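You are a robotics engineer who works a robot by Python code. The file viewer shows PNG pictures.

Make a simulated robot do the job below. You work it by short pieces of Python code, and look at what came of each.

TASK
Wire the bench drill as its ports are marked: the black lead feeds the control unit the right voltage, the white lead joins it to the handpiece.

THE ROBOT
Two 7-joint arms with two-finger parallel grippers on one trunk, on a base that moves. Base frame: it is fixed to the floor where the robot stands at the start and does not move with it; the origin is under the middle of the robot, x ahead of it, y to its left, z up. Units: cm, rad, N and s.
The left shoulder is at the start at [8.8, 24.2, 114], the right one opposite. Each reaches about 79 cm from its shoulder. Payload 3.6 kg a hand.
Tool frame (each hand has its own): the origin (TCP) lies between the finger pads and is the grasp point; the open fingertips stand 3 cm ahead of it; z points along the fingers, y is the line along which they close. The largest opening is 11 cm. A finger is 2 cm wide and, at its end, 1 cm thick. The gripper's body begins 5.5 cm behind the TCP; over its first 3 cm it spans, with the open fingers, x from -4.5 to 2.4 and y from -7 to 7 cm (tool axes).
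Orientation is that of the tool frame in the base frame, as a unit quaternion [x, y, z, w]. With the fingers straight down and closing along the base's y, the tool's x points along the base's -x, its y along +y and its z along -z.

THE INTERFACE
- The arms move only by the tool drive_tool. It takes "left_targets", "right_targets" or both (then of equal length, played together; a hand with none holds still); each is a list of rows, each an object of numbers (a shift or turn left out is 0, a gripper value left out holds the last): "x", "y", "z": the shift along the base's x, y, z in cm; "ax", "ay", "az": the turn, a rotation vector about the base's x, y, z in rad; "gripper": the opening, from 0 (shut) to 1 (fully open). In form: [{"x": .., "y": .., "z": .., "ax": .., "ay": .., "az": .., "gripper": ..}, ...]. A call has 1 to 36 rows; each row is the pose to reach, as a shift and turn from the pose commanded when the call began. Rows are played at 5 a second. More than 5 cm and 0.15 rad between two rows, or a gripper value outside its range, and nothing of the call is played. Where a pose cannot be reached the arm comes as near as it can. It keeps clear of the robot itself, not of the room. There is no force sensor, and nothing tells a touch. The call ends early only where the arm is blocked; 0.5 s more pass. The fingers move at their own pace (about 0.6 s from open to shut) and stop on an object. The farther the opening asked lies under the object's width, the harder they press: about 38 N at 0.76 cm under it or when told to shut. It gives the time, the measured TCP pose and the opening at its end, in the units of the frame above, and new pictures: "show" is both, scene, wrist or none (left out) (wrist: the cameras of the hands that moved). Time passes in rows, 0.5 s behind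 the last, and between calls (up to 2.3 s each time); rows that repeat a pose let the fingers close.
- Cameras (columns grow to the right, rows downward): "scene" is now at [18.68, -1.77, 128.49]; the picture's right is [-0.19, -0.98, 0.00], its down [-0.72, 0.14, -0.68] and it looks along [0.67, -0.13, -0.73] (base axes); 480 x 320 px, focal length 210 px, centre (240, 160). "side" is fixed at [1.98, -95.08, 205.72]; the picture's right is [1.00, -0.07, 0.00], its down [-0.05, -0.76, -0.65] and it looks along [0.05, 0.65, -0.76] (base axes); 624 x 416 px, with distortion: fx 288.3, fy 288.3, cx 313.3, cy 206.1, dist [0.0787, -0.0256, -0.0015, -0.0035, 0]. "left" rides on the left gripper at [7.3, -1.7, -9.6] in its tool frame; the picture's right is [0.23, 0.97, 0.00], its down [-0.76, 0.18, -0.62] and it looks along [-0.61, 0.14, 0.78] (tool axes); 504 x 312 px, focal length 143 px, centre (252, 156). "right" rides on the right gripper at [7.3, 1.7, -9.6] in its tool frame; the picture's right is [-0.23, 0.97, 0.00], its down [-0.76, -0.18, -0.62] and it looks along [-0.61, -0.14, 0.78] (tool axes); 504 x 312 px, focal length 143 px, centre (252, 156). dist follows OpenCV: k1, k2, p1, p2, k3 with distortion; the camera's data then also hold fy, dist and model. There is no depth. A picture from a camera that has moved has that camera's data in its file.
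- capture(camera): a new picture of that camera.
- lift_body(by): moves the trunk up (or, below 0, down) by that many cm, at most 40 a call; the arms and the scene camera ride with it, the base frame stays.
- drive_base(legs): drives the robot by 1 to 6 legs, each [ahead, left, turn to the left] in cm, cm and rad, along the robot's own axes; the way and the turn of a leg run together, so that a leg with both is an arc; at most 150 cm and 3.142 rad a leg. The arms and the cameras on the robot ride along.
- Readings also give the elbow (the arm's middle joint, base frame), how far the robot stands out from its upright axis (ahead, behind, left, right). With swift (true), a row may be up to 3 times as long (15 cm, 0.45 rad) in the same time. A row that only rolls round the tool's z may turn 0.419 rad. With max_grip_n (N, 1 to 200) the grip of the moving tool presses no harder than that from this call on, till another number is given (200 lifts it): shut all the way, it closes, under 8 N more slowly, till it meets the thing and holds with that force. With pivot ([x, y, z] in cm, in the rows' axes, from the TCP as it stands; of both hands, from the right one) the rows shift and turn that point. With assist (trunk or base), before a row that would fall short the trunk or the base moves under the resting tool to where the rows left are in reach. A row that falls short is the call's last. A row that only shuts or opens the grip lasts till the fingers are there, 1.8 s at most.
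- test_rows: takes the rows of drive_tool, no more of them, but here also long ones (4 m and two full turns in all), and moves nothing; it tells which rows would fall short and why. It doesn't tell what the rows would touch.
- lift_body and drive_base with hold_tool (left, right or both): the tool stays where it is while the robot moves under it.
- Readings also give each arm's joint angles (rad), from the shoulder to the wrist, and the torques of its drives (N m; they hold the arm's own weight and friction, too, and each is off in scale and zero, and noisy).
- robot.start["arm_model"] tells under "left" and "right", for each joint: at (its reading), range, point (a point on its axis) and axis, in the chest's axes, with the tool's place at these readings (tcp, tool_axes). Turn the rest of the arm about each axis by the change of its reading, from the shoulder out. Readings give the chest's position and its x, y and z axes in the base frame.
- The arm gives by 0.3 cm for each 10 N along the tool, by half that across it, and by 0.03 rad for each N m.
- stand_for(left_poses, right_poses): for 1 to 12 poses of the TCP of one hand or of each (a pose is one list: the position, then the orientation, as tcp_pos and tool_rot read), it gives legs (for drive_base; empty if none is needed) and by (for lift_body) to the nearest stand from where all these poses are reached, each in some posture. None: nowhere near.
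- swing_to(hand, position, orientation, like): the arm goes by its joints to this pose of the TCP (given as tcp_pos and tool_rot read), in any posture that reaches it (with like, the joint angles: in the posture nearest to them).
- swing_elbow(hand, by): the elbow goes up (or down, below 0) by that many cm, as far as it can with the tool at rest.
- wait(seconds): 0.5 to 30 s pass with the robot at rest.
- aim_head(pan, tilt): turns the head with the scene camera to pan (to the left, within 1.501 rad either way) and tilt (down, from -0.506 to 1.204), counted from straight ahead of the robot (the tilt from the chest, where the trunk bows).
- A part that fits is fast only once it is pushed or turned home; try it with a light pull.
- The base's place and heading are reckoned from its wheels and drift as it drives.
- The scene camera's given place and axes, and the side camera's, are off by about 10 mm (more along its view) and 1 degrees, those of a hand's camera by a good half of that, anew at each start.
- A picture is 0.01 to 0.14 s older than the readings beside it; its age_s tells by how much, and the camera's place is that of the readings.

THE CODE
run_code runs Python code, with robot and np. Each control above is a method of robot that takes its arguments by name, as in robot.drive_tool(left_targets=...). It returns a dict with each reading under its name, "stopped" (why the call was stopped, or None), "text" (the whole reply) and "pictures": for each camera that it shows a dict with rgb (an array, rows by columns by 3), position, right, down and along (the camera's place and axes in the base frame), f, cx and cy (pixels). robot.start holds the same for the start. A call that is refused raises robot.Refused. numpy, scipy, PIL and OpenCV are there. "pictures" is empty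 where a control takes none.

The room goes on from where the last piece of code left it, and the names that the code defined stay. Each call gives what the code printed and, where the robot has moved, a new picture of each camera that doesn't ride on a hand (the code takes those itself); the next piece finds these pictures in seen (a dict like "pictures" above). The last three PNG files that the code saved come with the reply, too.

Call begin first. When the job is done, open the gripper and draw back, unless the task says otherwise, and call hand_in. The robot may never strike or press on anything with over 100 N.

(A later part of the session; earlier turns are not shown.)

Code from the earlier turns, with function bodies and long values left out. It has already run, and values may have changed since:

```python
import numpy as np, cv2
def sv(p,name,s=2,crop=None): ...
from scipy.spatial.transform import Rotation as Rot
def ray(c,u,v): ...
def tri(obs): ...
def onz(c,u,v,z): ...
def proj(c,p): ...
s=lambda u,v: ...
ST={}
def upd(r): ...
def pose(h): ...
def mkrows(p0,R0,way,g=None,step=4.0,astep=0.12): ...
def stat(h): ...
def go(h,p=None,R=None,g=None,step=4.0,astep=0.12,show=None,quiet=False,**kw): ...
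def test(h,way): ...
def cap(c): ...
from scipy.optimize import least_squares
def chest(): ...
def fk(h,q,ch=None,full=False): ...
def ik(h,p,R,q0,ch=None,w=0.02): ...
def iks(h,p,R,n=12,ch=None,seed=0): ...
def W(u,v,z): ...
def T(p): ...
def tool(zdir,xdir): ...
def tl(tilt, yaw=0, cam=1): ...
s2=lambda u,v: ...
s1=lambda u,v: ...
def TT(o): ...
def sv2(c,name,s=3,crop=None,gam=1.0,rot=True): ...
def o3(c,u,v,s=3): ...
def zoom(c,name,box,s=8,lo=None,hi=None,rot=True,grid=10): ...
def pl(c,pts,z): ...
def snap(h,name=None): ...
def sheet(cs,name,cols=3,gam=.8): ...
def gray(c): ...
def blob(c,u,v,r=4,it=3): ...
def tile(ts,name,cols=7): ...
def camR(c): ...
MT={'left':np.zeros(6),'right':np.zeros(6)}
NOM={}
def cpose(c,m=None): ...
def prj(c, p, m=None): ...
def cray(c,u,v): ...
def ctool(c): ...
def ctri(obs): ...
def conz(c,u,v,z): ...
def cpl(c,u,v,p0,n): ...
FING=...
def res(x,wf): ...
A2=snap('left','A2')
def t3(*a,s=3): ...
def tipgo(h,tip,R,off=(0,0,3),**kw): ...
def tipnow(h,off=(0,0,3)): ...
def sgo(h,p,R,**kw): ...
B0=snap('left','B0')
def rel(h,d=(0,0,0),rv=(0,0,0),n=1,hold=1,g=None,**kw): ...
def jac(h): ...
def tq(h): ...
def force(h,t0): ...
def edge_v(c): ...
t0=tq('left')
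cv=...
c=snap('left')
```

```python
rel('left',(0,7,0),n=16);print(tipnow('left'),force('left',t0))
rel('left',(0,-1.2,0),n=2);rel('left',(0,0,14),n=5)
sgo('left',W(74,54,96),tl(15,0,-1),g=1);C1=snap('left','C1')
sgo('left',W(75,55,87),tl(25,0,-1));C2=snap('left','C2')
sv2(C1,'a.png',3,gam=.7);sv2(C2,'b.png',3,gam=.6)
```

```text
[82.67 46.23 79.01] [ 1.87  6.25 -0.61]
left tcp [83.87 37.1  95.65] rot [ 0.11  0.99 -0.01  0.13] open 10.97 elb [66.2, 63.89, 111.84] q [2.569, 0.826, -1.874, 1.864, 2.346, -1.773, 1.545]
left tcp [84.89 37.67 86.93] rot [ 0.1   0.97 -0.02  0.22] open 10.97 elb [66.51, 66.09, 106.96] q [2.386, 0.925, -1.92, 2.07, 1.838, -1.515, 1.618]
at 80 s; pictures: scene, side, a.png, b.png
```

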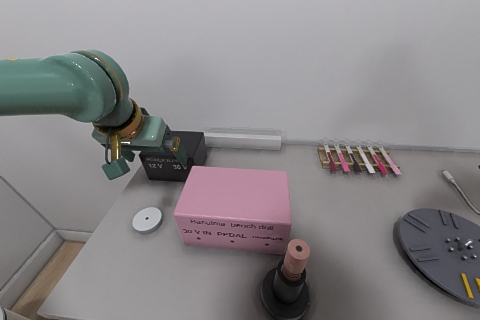

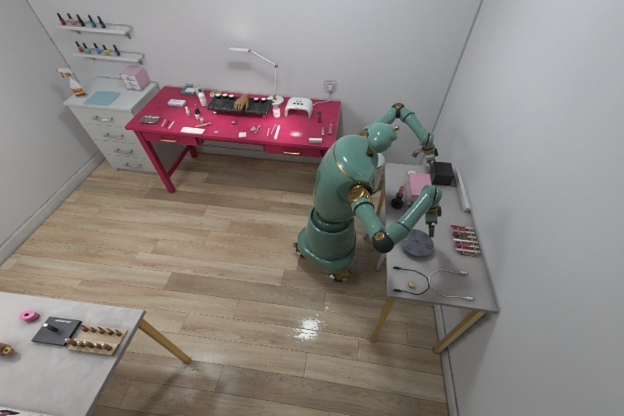

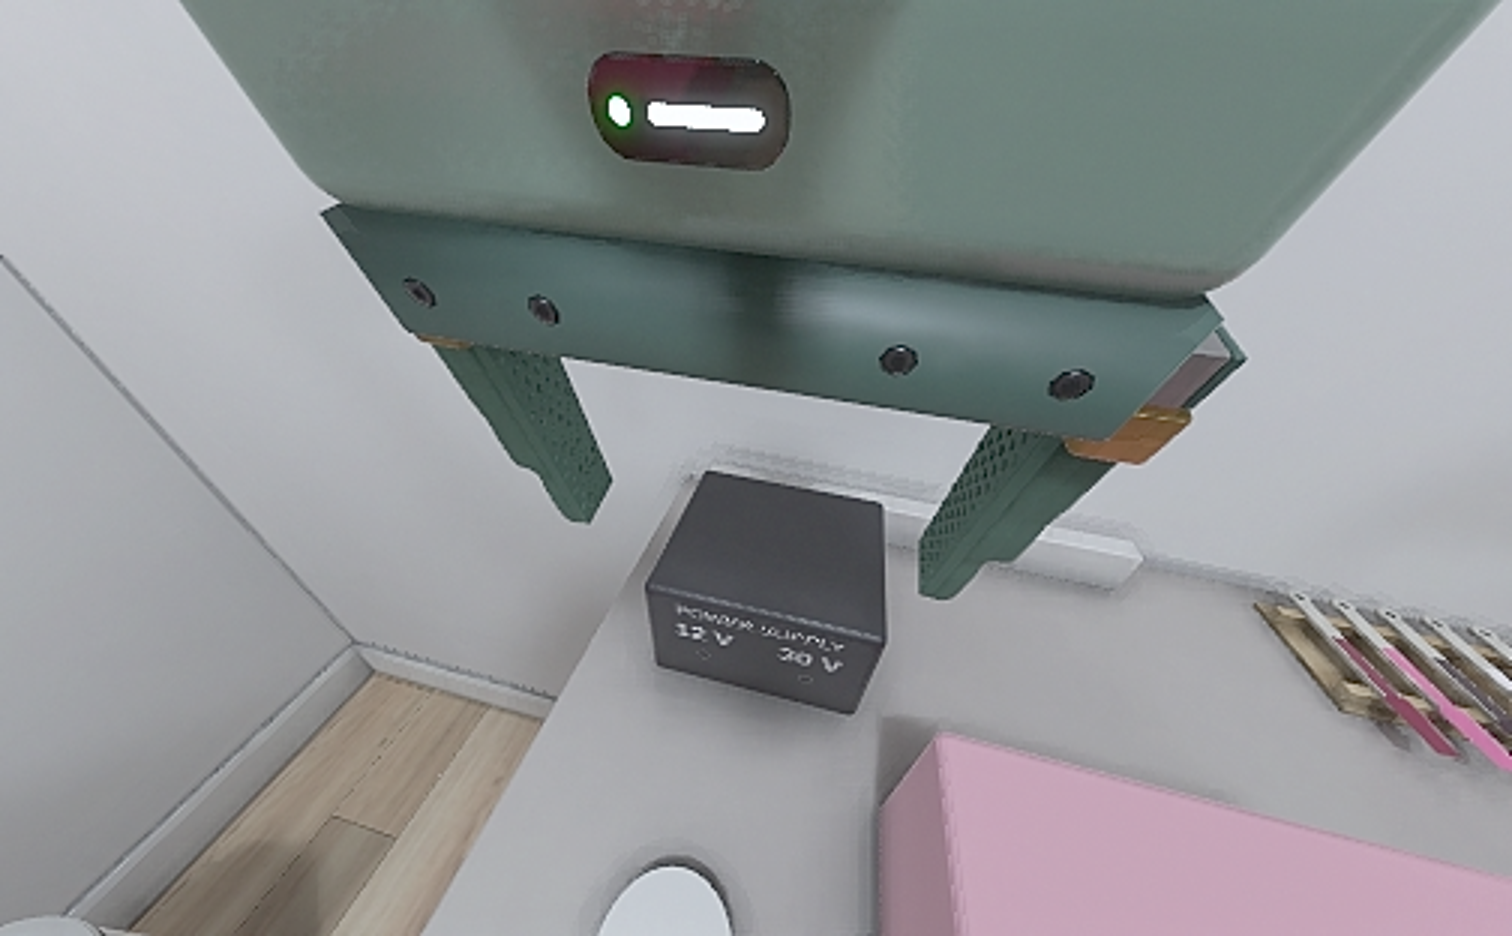

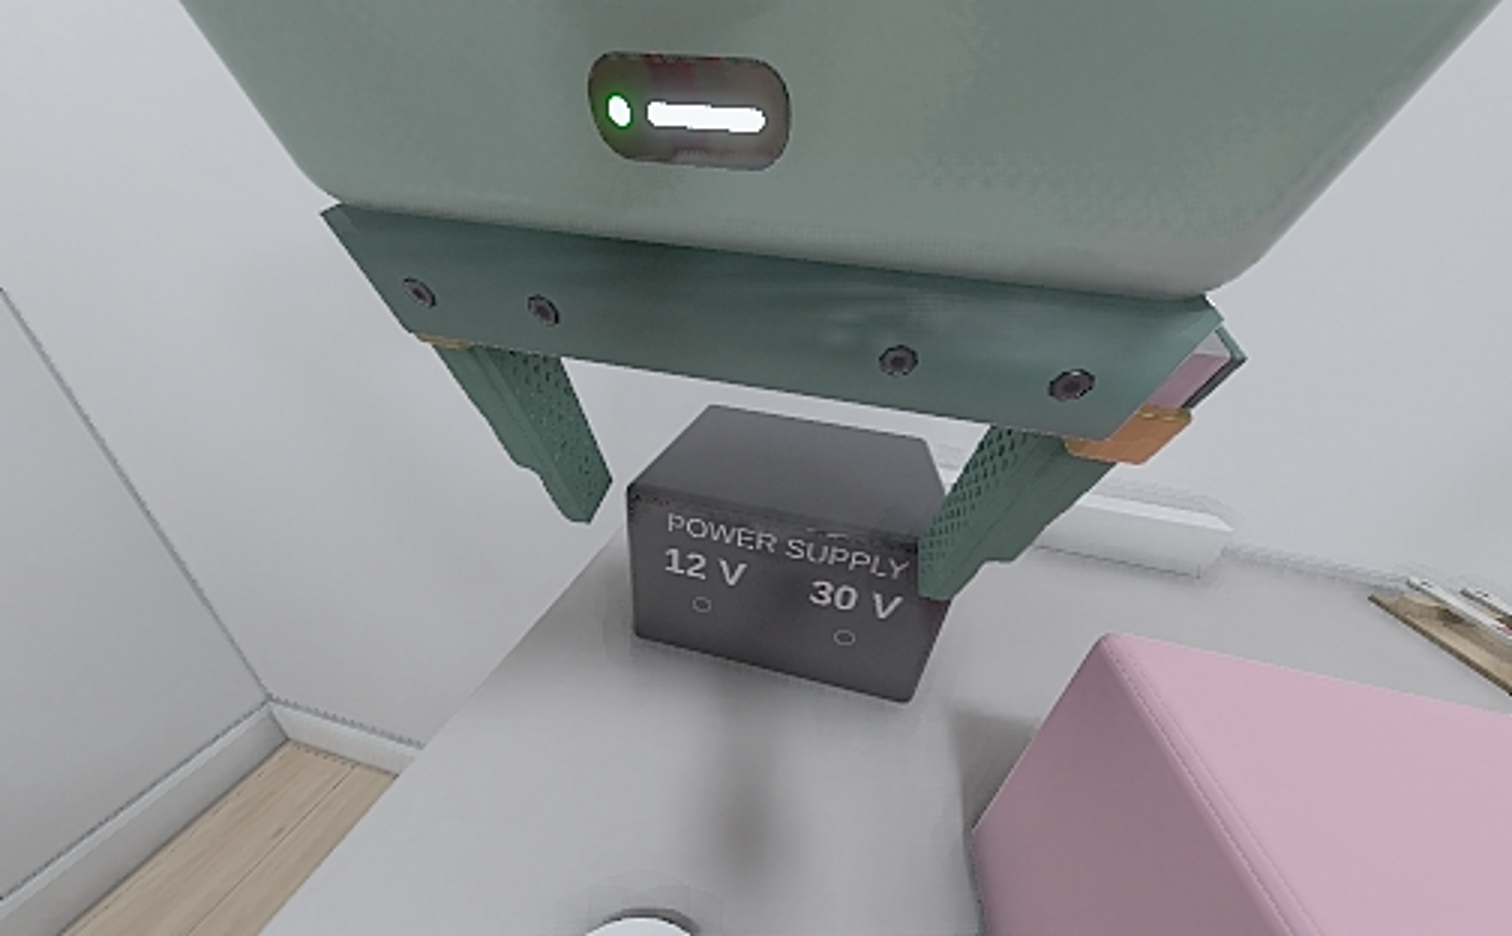

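```python
print('FL',t3((C1,646,585),(C2,626,487)),'BL',t3((C1,706,470),(C2,709,405)),'BR',t3((C1,883,503),(C2,925,438)),'FRb',t3((C1,853,716),(C2,910,704)))
print([T(conz(C1,u/3,v/3,84.2)) for u,v in[(646,585),(887,640),(706,470),(883,503)]])
print('12',t3((C1,704,655),(C2,702,604)),'30',t3((C1,805,679),(C2,844,637)))
Rq=tl(15,0,-1)
tipgo('left',(74.5,53.6,86),Rq,g=0.78)
tipgo('left',(75.0,53.6,78.2),Rq,step=2.5);t0=tq('left')
rel('left',(1,0,0),n=3);print(tipnow('left'),force('left',t0))
rel('left',(3.8,0,0),n=10);print(tipnow('left'),force('left',t0))
c=snap('left');sv2(c,'a.png',2,gam=.7)
```

```text
FL (array([77.94, 60.24, 83.99]), 0.3) BL (array([88.43, 60.18, 84.03]), 0.1) BR (array([88.28, 47.56, 84.15]), 0.3) FRb (array([77.6 , 47.59, 76.19]), 0.0)
[array([77.81, 60.1 , 84.2 ]), array([77.8 , 47.51, 84.2 ]), array([88.23, 60.1 , 84.2 ]), array([88.2 , 47.52, 84.2 ])]
12 (array([77.38, 56.83, 79.39]), 0.1) 30 (array([77.54, 50.91, 79.19]), 0.1)
left tcp [83.66 36.72 89.09] rot [ 0.11  0.98 -0.02  0.13] open 8.56 elb [67.17, 63.97, 108.81] q [2.443, 0.855, -1.915, 1.965, 2.136, -1.621, 1.562]
left tcp [84.01 36.45 81.  ] rot [ 0.11  0.99 -0.01  0.13] open 8.56 elb [68.72, 63.69, 104.97] q [2.265, 0.845, -1.95, 1.984, 1.899, -1.491, 1.581]
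[75.91 53.62 78.16] [-2.13  1.25  2.03]
[79.27 53.49 78.12] [6.46 1.96 4.61]
at 86 s; pictures: scene, side, a.png
```

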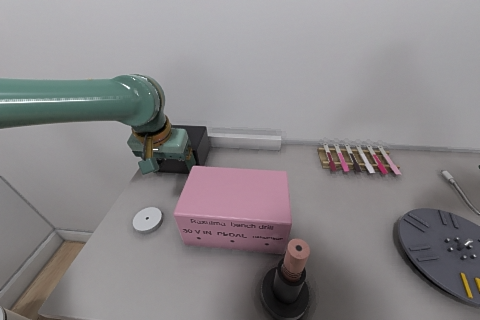

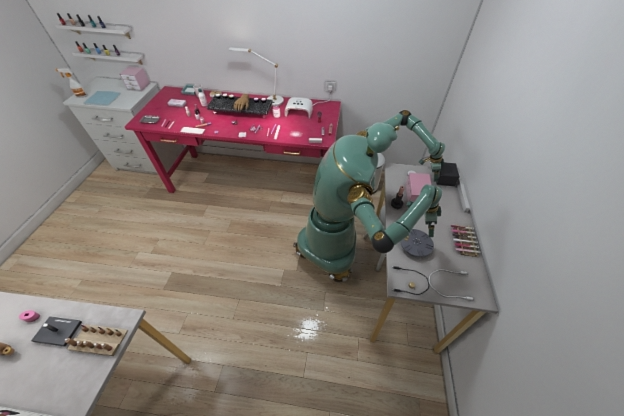

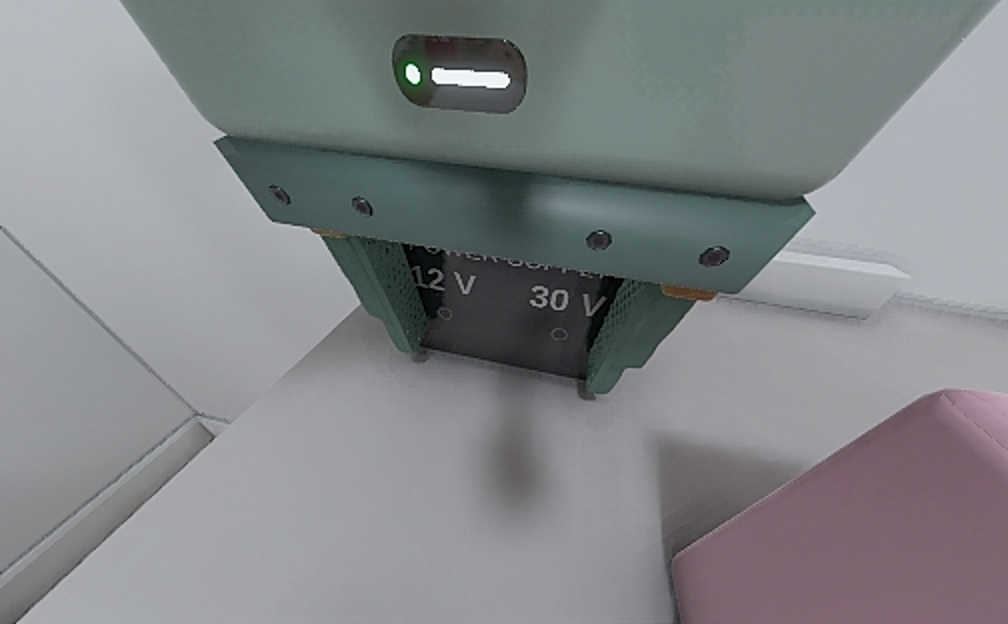

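```python
for i in range(12):
    rel('left',(0.25,0,0));F=force('left',t0);print(tipnow('left'),F)
    if F[0]>13: break
rel('left',(-2,0,0),n=3);rel('left',(0,0,6),n=3)
sgo('left',W(78,55,87),tl(25,0,-1),g=1);C3=snap('left','C3')
sgo('left',W(77,55,96),tl(15,0,-1));C4=snap('left','C4')
sv2(C3,'a.png',3,gam=.6);sv2(C4,'b.png',3,gam=.6)
```

```text
[79.69 53.59 78.12] [5.52 2.16 5.19]
[79.86 53.5  78.06] [7.01 1.91 3.83]
[80.21 53.51 77.97] [5.06 2.32 5.1 ]
[80.32 53.37 78.29] [6.86 1.79 4.24]
[80.64 53.58 78.07] [3.62 3.51 5.48]
[80.82 53.6  78.06] [9.68 1.84 4.85]
[80.82 53.6  78.09] [13.7   1.68  4.59]
left tcp [87.92 37.11 87.17] rot [ 0.1   0.97 -0.03  0.22] open 10.96 elb [67.5, 64.97, 106.44] q [2.351, 0.887, -1.895, 1.946, 1.848, -1.484, 1.522]
left tcp [86.82 37.21 96.14] rot [ 0.11  0.99 -0.01  0.13] open 10.96 elb [67.05, 63.2, 111.23] q [2.541, 0.791, -1.873, 1.74, 2.34, -1.778, 1.464]
at 94 s; pictures: scene, side, a.png, b.png
```

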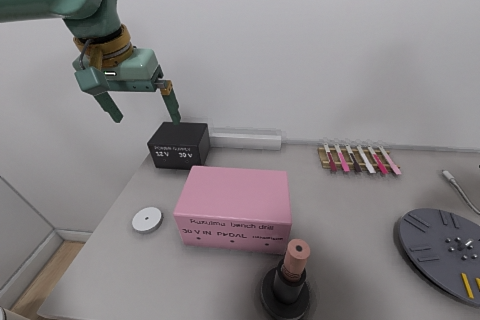

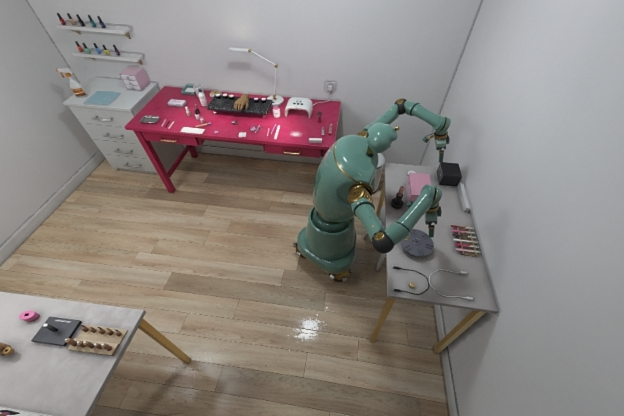

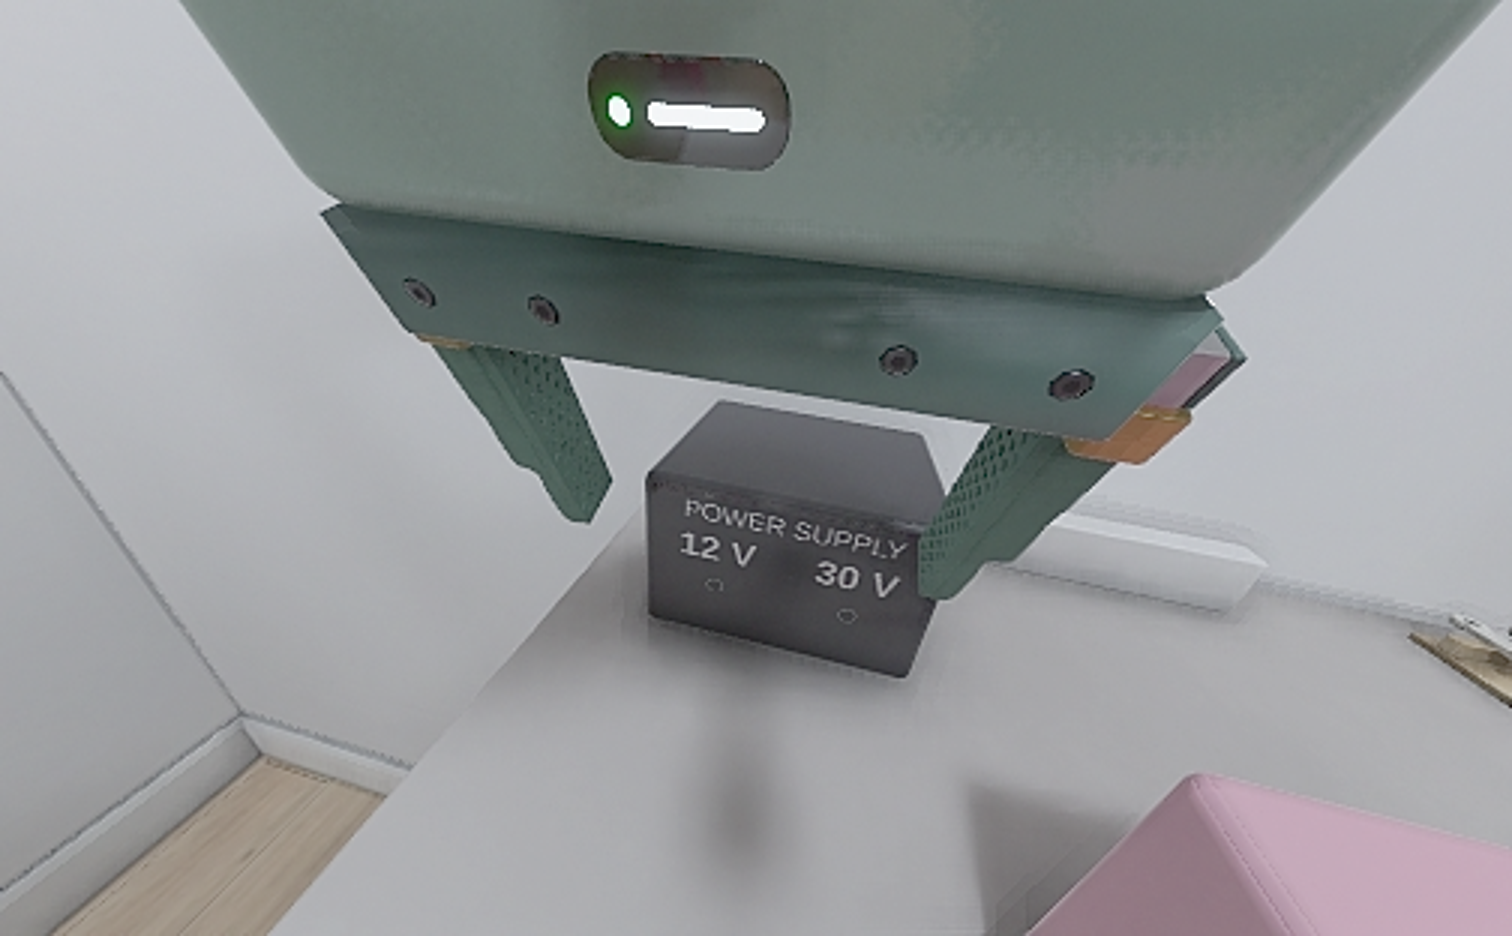

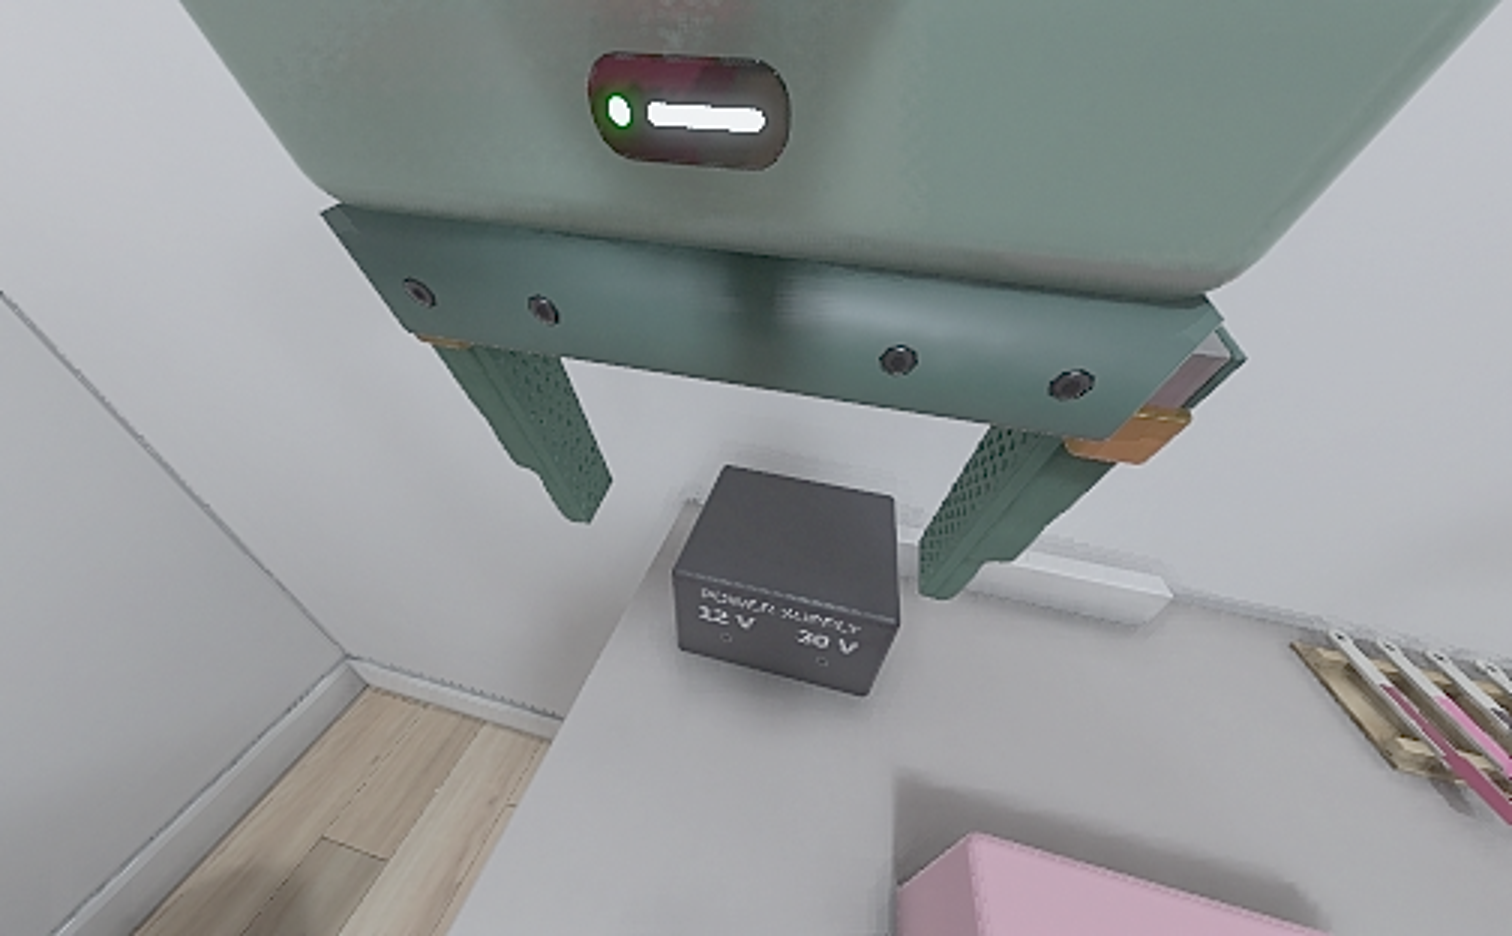

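```python
print('12',t3((C4,726,637),(C3,714,585)),'30',t3((C4,822,661),(C3,847,616)))
print([T(conz(C4,u/3,v/3,84.1)) for u,v in[(673,570),(900,621),(724,464),(895,496)]])
sgo('left',W(66,70,100),tl(20,0,-1))
r=upd(robot.lift_body(by=12,hold_tool='both'));print(r['stopped'],T(ST['chest position']))
r=upd(robot.aim_head(pan=-0.5,tilt=0.7))
sgo('right',W(53,-15.3,88),tl(0,0,-1),g=0.45);RR1=snap('right','RR1');sv2(RR1,'a.png',3)
```

```text
12 (array([82.2 , 56.98, 79.07]), 0.1) 30 (array([82.2 , 50.91, 79.01]), 0.1)
[array([82.45, 60.24, 84.1 ]), array([82.45, 47.61, 84.1 ]), array([93.  , 60.28, 84.1 ]), array([92.96, 47.51, 84.1 ])]
left tcp [79.38 54.21 99.81] rot [ 0.11  0.98 -0.01  0.17] open 10.96 elb [56.15, 75.34, 104.66] q [2.684, 1.363, -1.726, 2.033, 2.491, -2.166, 1.433]
None [ 24.38  31.55 111.36]
right tcp [ 48.39 -26.28  87.89] rot [0.1  0.99 0.   0.  ] open 4.92 elb [19.19, -28.94, 110.14] q [1.974, 1.693, -1.876, 2.091, 2.04, -1.77, 0.946]
at 102 s; pictures: scene, side, a.png
```

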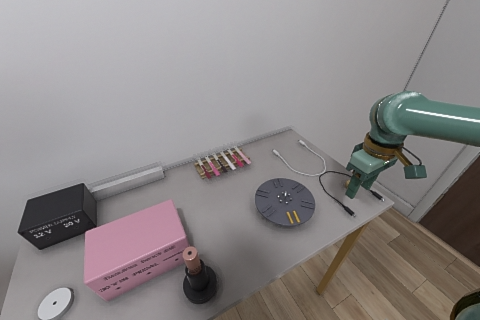

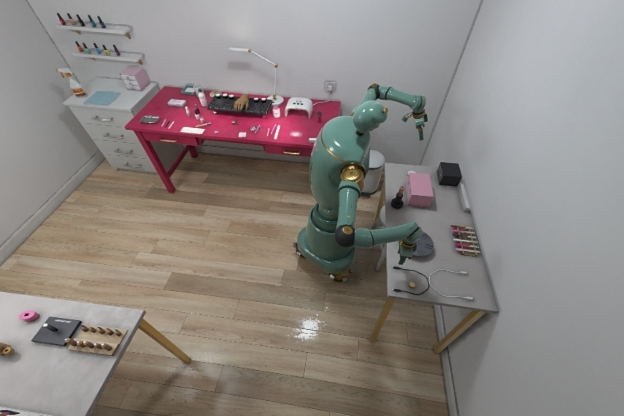

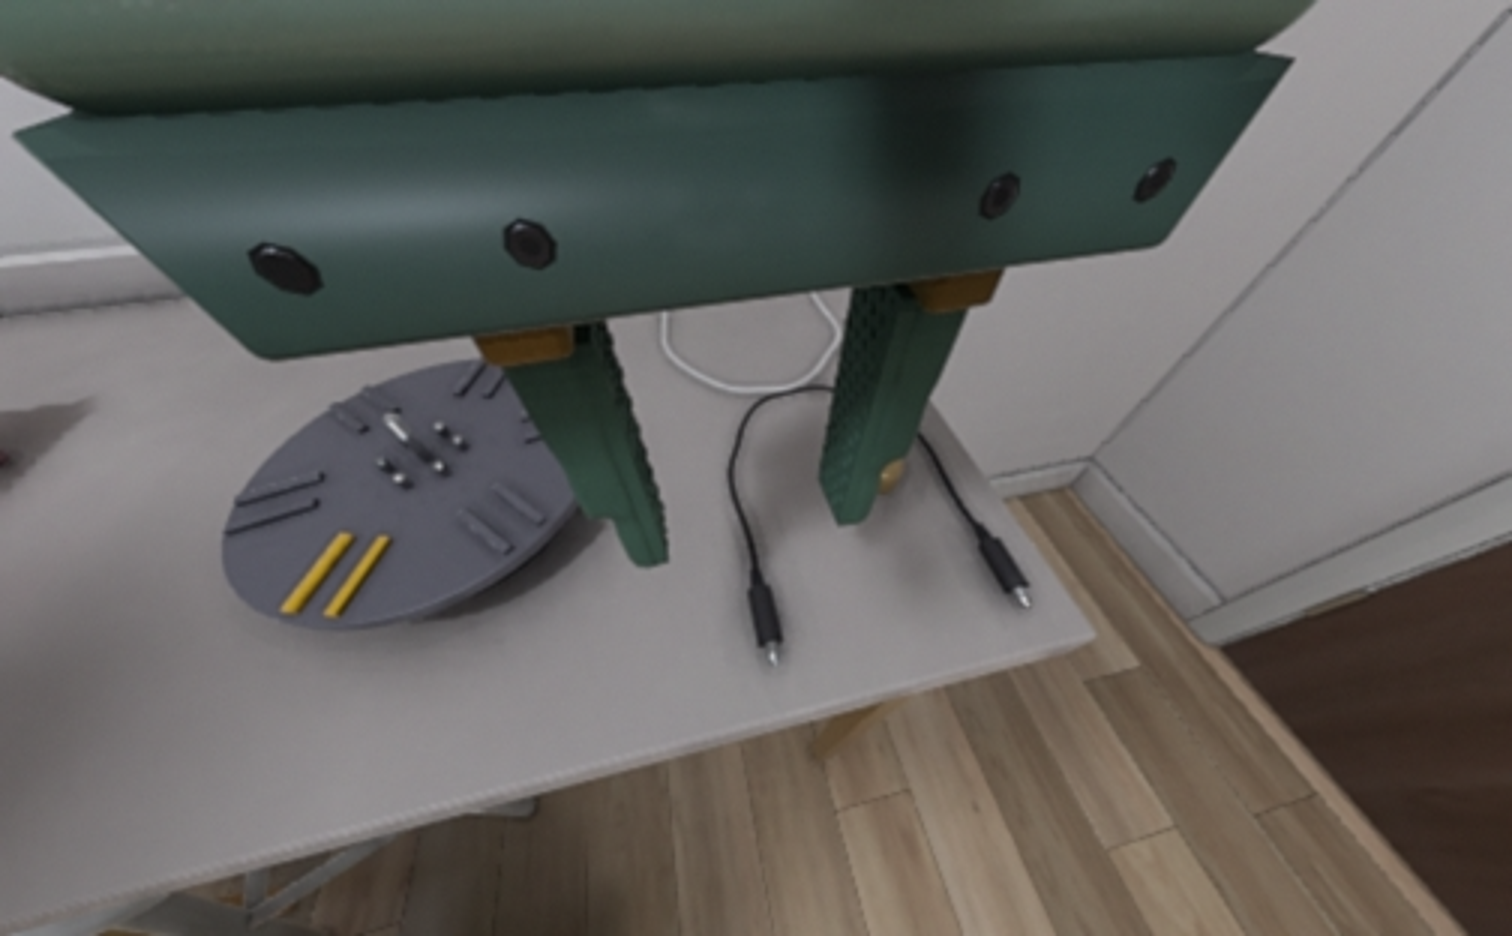

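```python
NOM['right']=(np.array([7.27,1.68,-9.55]),RR1['R'].inv()*Rot.from_matrix(camR(RR1)))
FING['right']=[([-1,5.49,3],(561/3,527/3)),([1,5.49,3],(559/3,586/3)),([-1,-5.49,3],(905/3,461/3)),([1,-5.49,3],(929/3,505/3)),([1,2.46,3],(669/3,562/3)),([-1,-2.46,3],(819/3,477/3)),([1,-2.46,3],(837/3,525/3))]
p,R=ctool(RR1)
s_=least_squares(lambda m:np.r_[np.concatenate([prj(RR1,p+R.apply(f),m)-uv for f,uv in FING['right']])*.5,m[:3]/.6*.3,m[3:]/.012*.3],np.zeros(6))
print(np.round(s_.x,4).tolist(),s_.fun[:-6]*2);MT['right']=s_.x.copy()
print([T(conz(RR1,u/3,v/3,76.65)) for u,v in[(775,666),(770,644),(760,587),(755,568)]])
def ori(psi,tau=0,phi=0):
    f=np.radians(phi);ax=W(np.sin(f),-np.cos(f),0)
    return Rot.from_rotvec(ax*np.radians(tau))*tl(0,psi,1)
print(T(ori(0,30,0).apply([0,0,1])),T(ori(0,30,0).apply([1,0,0])))
def way(lst,off=(0,0,3)): return [(W(*p)-R.apply(off),R) for p,R in lst]
def test2(h,w):
    p0,R0=pose(h);rows=mkrows(p0,R0,w,step=30,astep=0.8);r=robot.test_rows(**{h+'_targets':rows});print(len(rows),r['text']);return 'every row is in reach' in r['text']
peel=[((53,-15.3,76.4),ori(180)),((60,-15.5,84),ori(180)),((66,-18,92),ori(180,10,0)),((66,-24,99),ori(180,20,0)),((59,-27,107),ori(195,25,-20)),((54,-27,116),ori(210,30,-30))]
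carry=[((60,-15,126),ori(240,40,-10)),((68,15,128),ori(270,50,20)),((70,40,128),ori(300,55,40)),((76,54,126),ori(315,55,45))]
lay=[((78,54,114),ori(315,50,45)),((70,54,104),ori(315,40,50)),((58,54,92),ori(300,25,60)),((52,50,83),ori(290,10,60)),((55.8,43.2,76.5),ori(315))]
test2('right',way(peel+carry+lay))
```

```text
[-0.2492, -0.6266, 1.4887, -0.0037, 0.0018, 0.0039] [ 0.37 -0.77 -0.12  0.23 -0.87 -0.78  0.7   0.75  0.65  0.25 -1.   -0.52  0.11  0.75]
[array([ 50.34, -15.79,  76.65]), array([ 51.25, -15.81,  76.65]), array([ 53.86, -15.98,  76.65]), array([ 54.86, -15.97,  76.65])]
[ 0.5  -0.   -0.87] [ 0.87 -0.    0.5 ]
15 every row is in reach
at 102 s; pictures: scene, side
```

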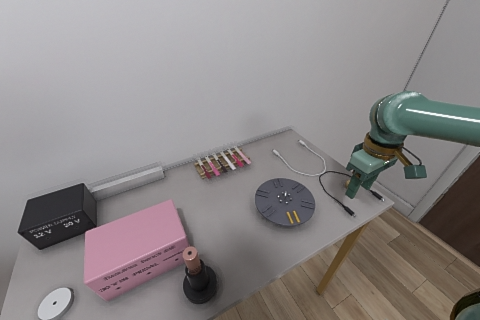

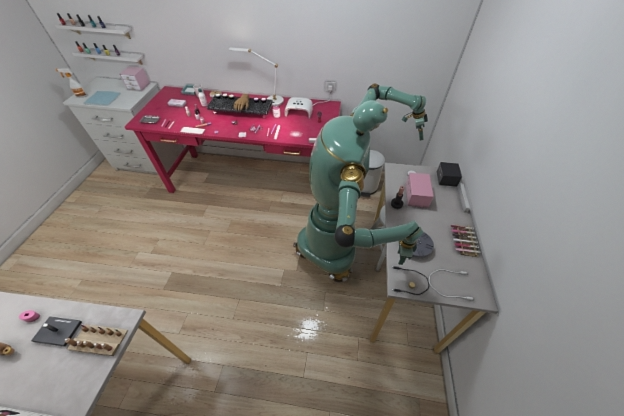

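```python
tipgo('right',(52.7,-15.9,78.5),ori(182),g=0.3,step=2.5);RR2=snap('right','RR2');print(tipnow('right'));zoom(RR2,'a.png',(200,130,310,230),9,0,200);
```

```text
right tcp [ 48.05 -26.83  81.5 ] rot [0.09 1.   0.   0.  ] open 3.28 elb [20.74, -28.94, 109.66] q [1.857, 1.646, -1.988, 2.025, 1.84, -1.491, 0.801]
[ 52.67 -15.95  78.5 ]
at 103 s; pictures: scene, side, a.png
```

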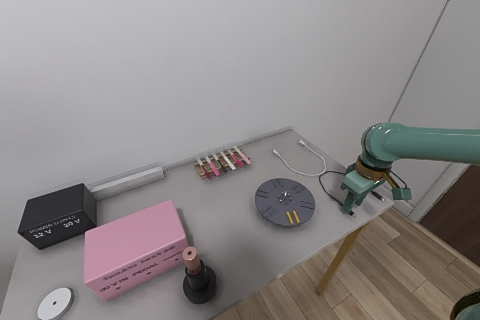

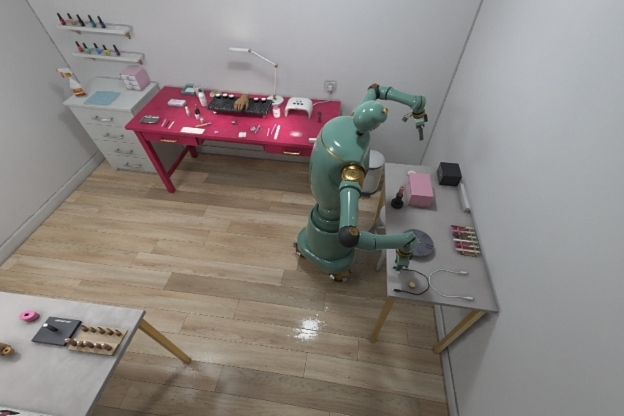

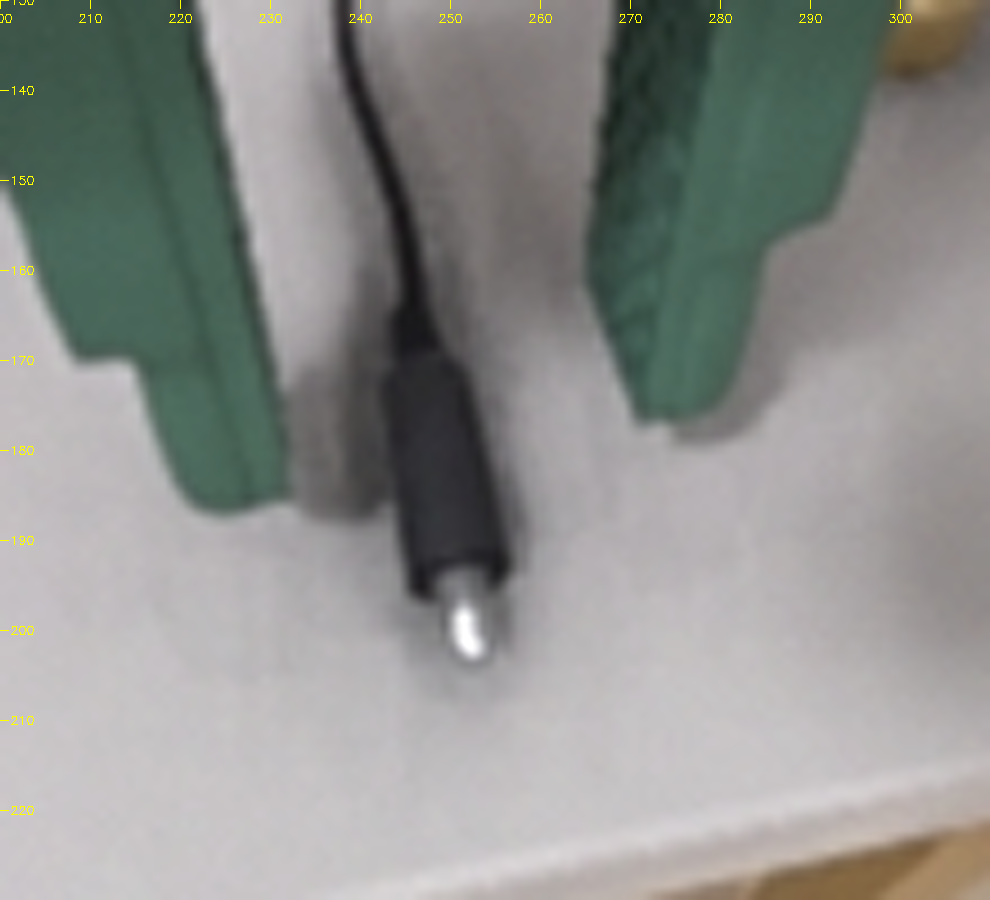

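```python
print([T(conz(RR2,u,v,76.65)) for u,v in[(252.6,203.5),(251.2,194.5),(247,171),(245.7,164)]])
t0=tq('right')
tipgo('right',(52.7,-15.9,76.35),ori(182),step=1);print(tipnow('right'),force('right',t0))
rel('right',g=0,hold=5,max_grip_n=20);print(ST['right_opening'])
rel('right',(0.5,0,3),n=3);print(ST['right_opening']);c=snap('right');sv2(c,'a.png',2)
```

```text
[array([ 50.29, -15.88,  76.65]), array([ 51.16, -15.93,  76.65]), array([ 53.83, -16.  ,  76.65]), array([ 54.76, -16.03,  76.65])]
right tcp [ 48.2  -26.73  79.5 ] rot [0.09 1.   0.   0.  ] open 3.28 elb [21.5, -29.26, 109.58] q [1.817, 1.618, -2.019, 2.0, 1.784, -1.403, 0.784]
[ 52.8  -15.83  76.5 ] [-3.81 -0.23  1.98]
1.1
1.1
at 107 s; pictures: scene, side, a.png
```

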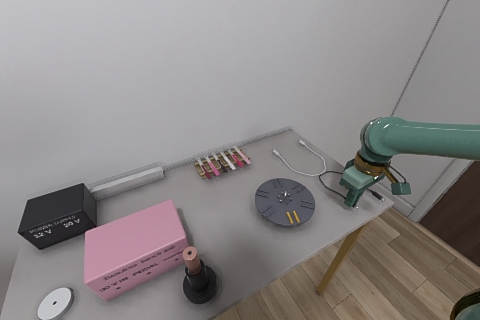

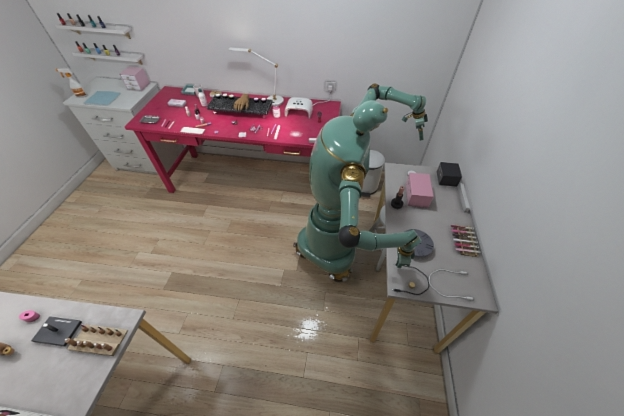

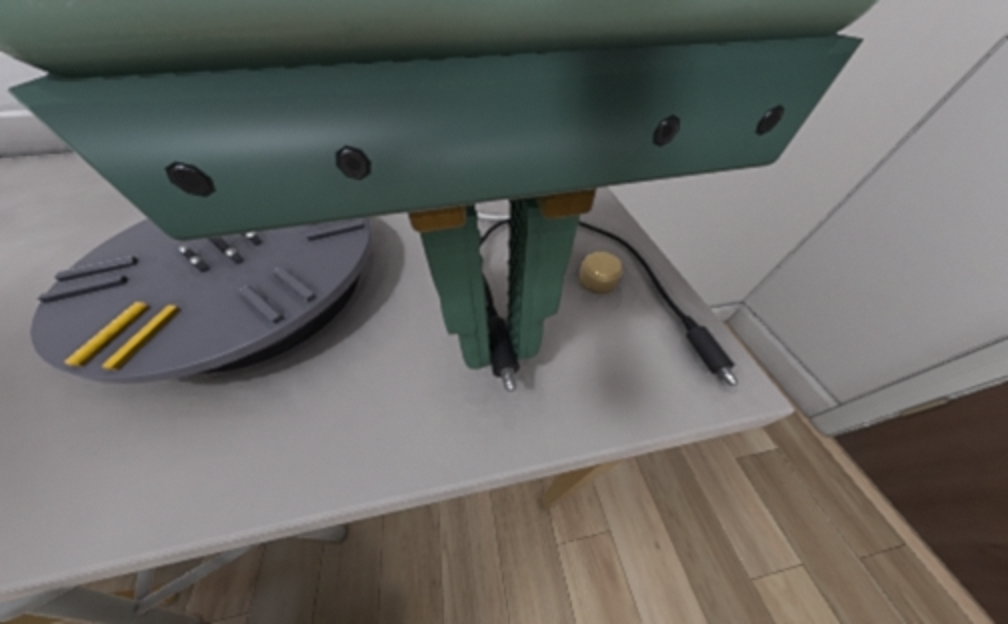

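```python
def follow(h,w,step=2.0,astep=0.1,**kw):
    if not test2(h,w): raise RuntimeError('reach')
    p0,R0=pose(h);rows=mkrows(p0,R0,w,None,step,astep)
    if len(rows)>36:
        k=len(w)//2
        if k==0: return go(h,*w[0],step=step,astep=astep,**kw)
        follow(h,w[:k],step,astep,**kw);return follow(h,w[k:],step,astep,**kw)
    r=upd(robot.drive_tool(**{h+'_targets':rows},**kw))
    if r['stopped']: raise RuntimeError(r['stopped'])
    print(h,tipnow(h),ST[h+'_opening'],ST[h+'_joint angles']);return r
follow('right',way([((55,-16,86),ori(182)),((58,-18,94),ori(180)),((59,-22,100),ori(180))]))
c=cap('scene');sv(c,'a.png',5,(230,60,430,260));c=snap('right');sv2(c,'b.png',2)
```

```text
3 every row is in reach
right [ 58.74 -21.87 100.  ] 1.1 [2.065, 1.485, -1.532, 1.641, 2.534, -2.402, 1.068]
at 111 s; pictures: scene, side, a.png, b.png
```

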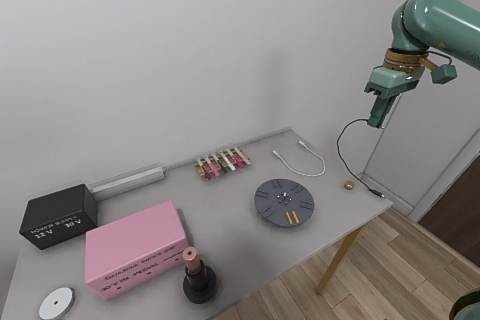

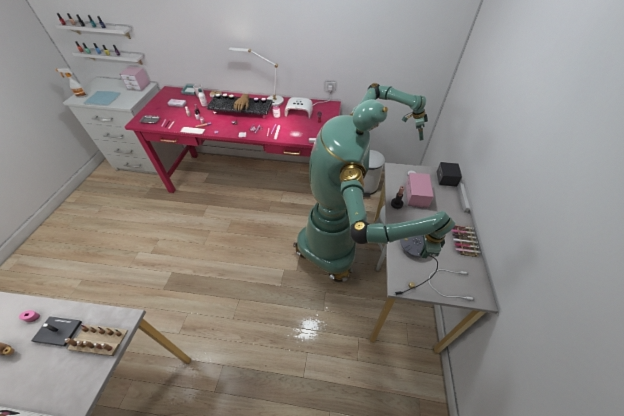

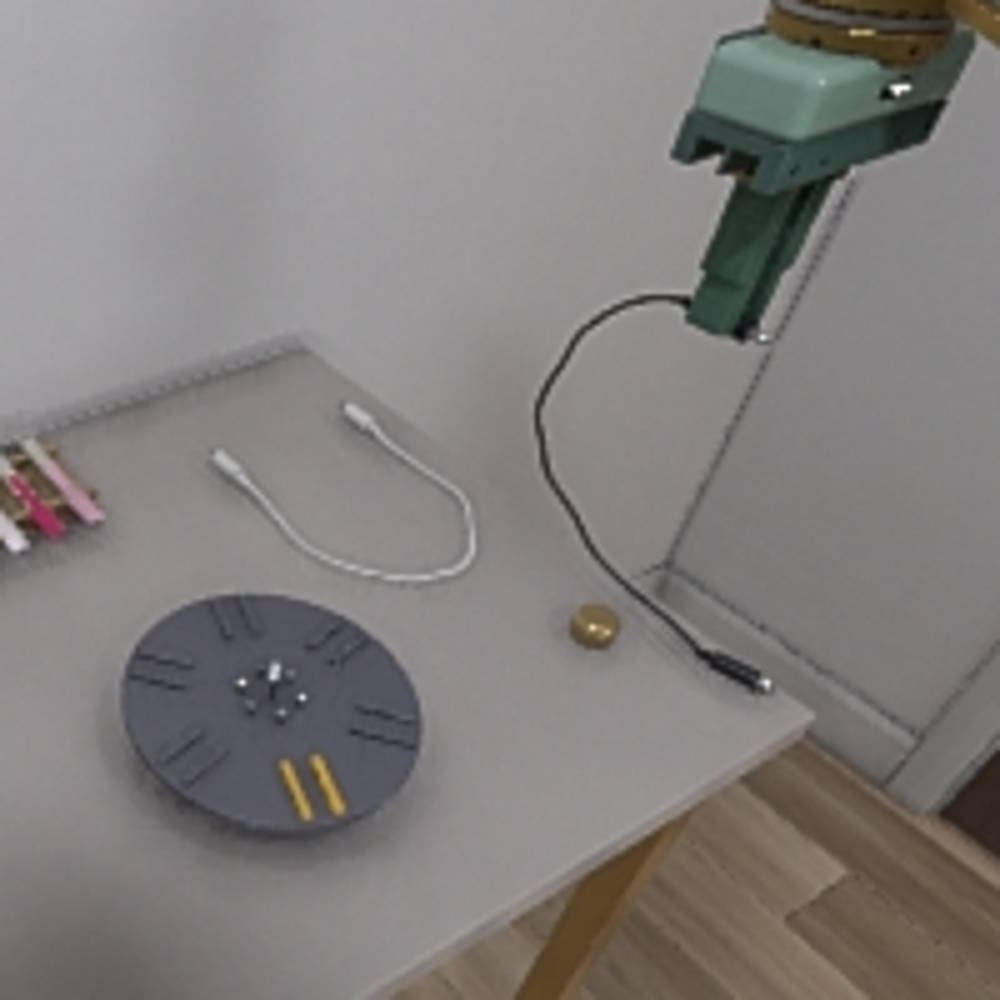

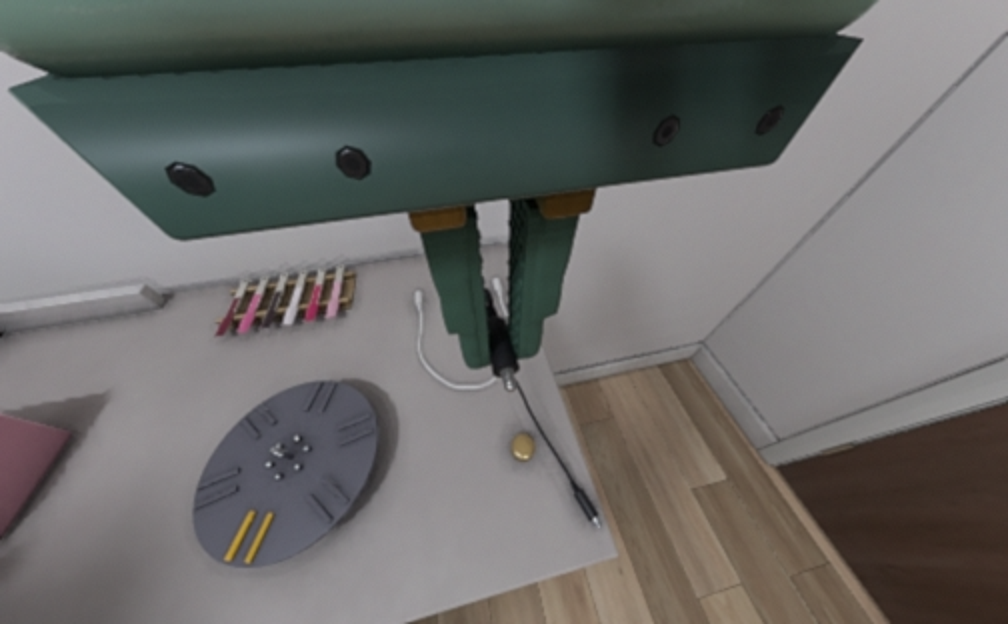

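```python
follow('right',way([((53,-26,108),ori(180)),((52,-27,116),ori(190,10,-60)),((56,-24,122),ori(215,25,-40))]))
follow('right',way([((60,-12,124),ori(245,40,-10)),((66,14,124),ori(270,50,20))]),step=2.5)
upd(robot.wait(seconds=2));r=upd(robot.aim_head(pan=0,tilt=0.45));c=r['pictures']['scene'];sv(c,'a.png',3)
```

```text
3 right hand would fall short: row 1, 2, 3 (row 1: joint 5 at its end (1 is at the shoulder); short by 4.0 cm and 0.0 rad; another posture of the arm reaches the last pose; with assist the robot looks for a place from which the rows are in reach)
Traceback (most recent call last):
  File "code40", line 1, in <module>
    follow('right',way([((53,-26,108),ori(180)),((52,-27,116),ori(190,10,-60)),((56,-24,122),ori(215,25,-40))]))
    ~~~~~~^^^^^^^^^^^^^^^^^^^^^^^^^^^^^^^^^^^^^^^^^^^^^^^^^^^^^^^^^^^^^^^^^^^^^^^^^^^^^^^^^^^^^^^^^^^^^^^^^^^^^^
  File "code39", line 2, in follow
    if not test2(h,w): raise RuntimeError('reach')
                       ^^^^^^^^^^^^^^^^^^^^^^^^^^^
RuntimeError: reach
at 114 s; pictures: scene, side
```

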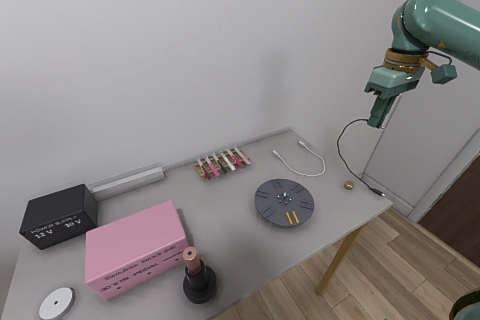

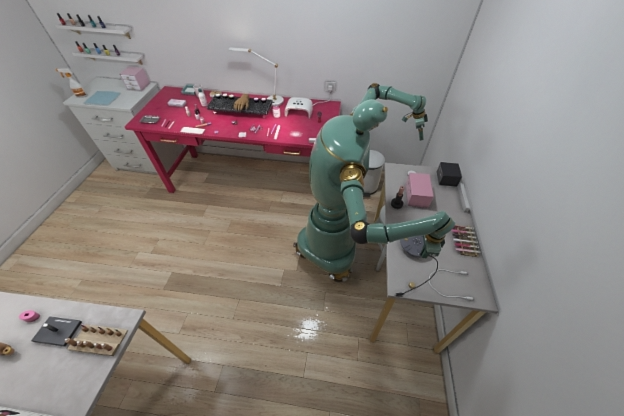

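```python
follow('right',way([((54,-27,107),ori(185,20,-40)),((52,-29,115),ori(195,32,-40)),((56,-26,122),ori(220,40,-35))]))
follow('right',way([((60,-12,124),ori(245,45,-10)),((66,14,124),ori(270,50,20))]),step=2.5)
upd(robot.wait(seconds=2));r=upd(robot.aim_head(pan=0,tilt=0.45));c=r['pictures']['scene'];sv(c,'a.png',3)
```

```text
3 every row is in reach
right [ 56.19 -26.03 121.96] 1.1 [2.246, 1.501, -1.026, 1.817, 2.501, -2.808, 0.586]
2 every row is in reach
right [ 66.08  13.95 123.9 ] 1.1 [2.105, 0.838, -0.941, 2.059, 2.192, -2.077, 0.36]
at 129 s; pictures: scene, side, a.png
```

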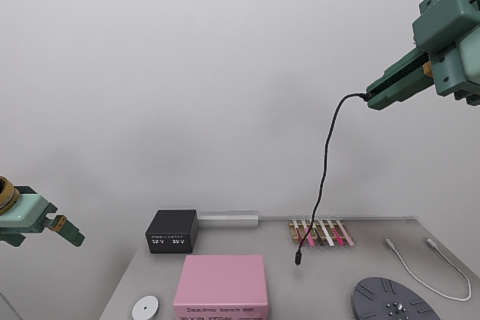

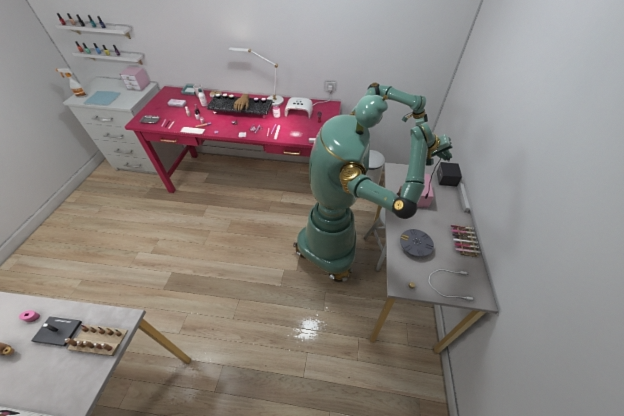

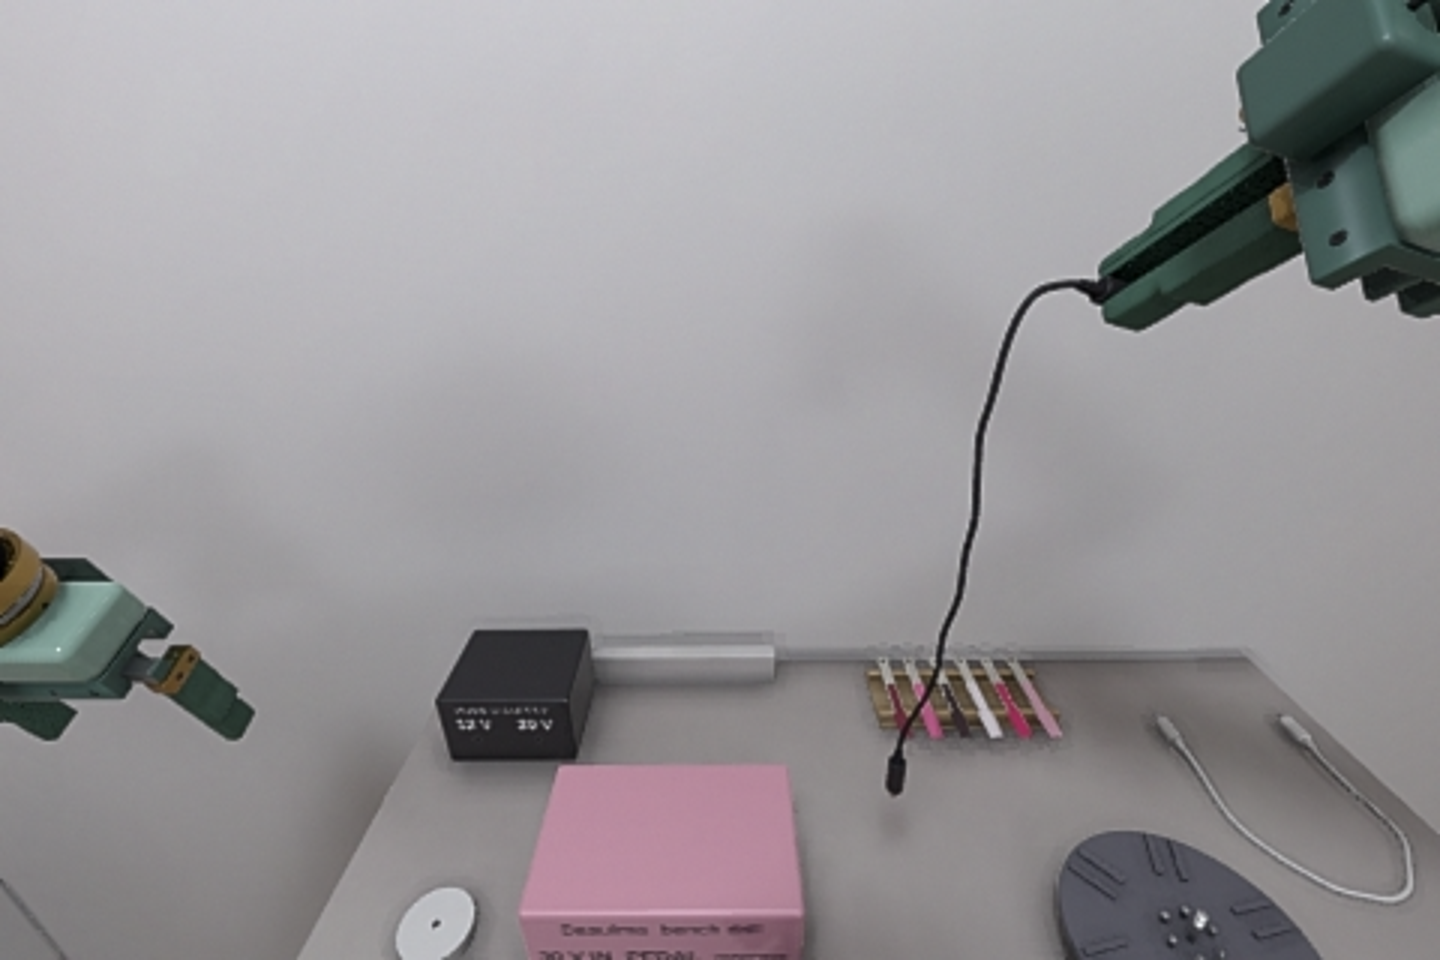

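```python
Sx=cap('scene');cl=snap('left');cr=snap('right');sv2(cl,'a.png',2);sv2(cr,'b.png',2)
o,d=ray(Sx,894/3,796/3)
for z in(82,85,88,91): print(T(o+d*(z-o[2])/d[2]),prj(cl,o+d*(z-o[2])/d[2])*2,prj(cr,o+d*(z-o[2])/d[2])*2)
```

```text
[74.63 16.39 82.  ] [1219.05  584.86] [296.83 644.11]
[72.32 17.33 85.  ] [1336.25  612.31] [286.87 622.95]
[70.02 18.28 88.  ] [1508.69  652.7 ] [275.93 599.69]
[67.71 19.22 91.  ] [1787.45  717.98] [263.84 574.02]
at 129 s; pictures: a.png, b.png
```

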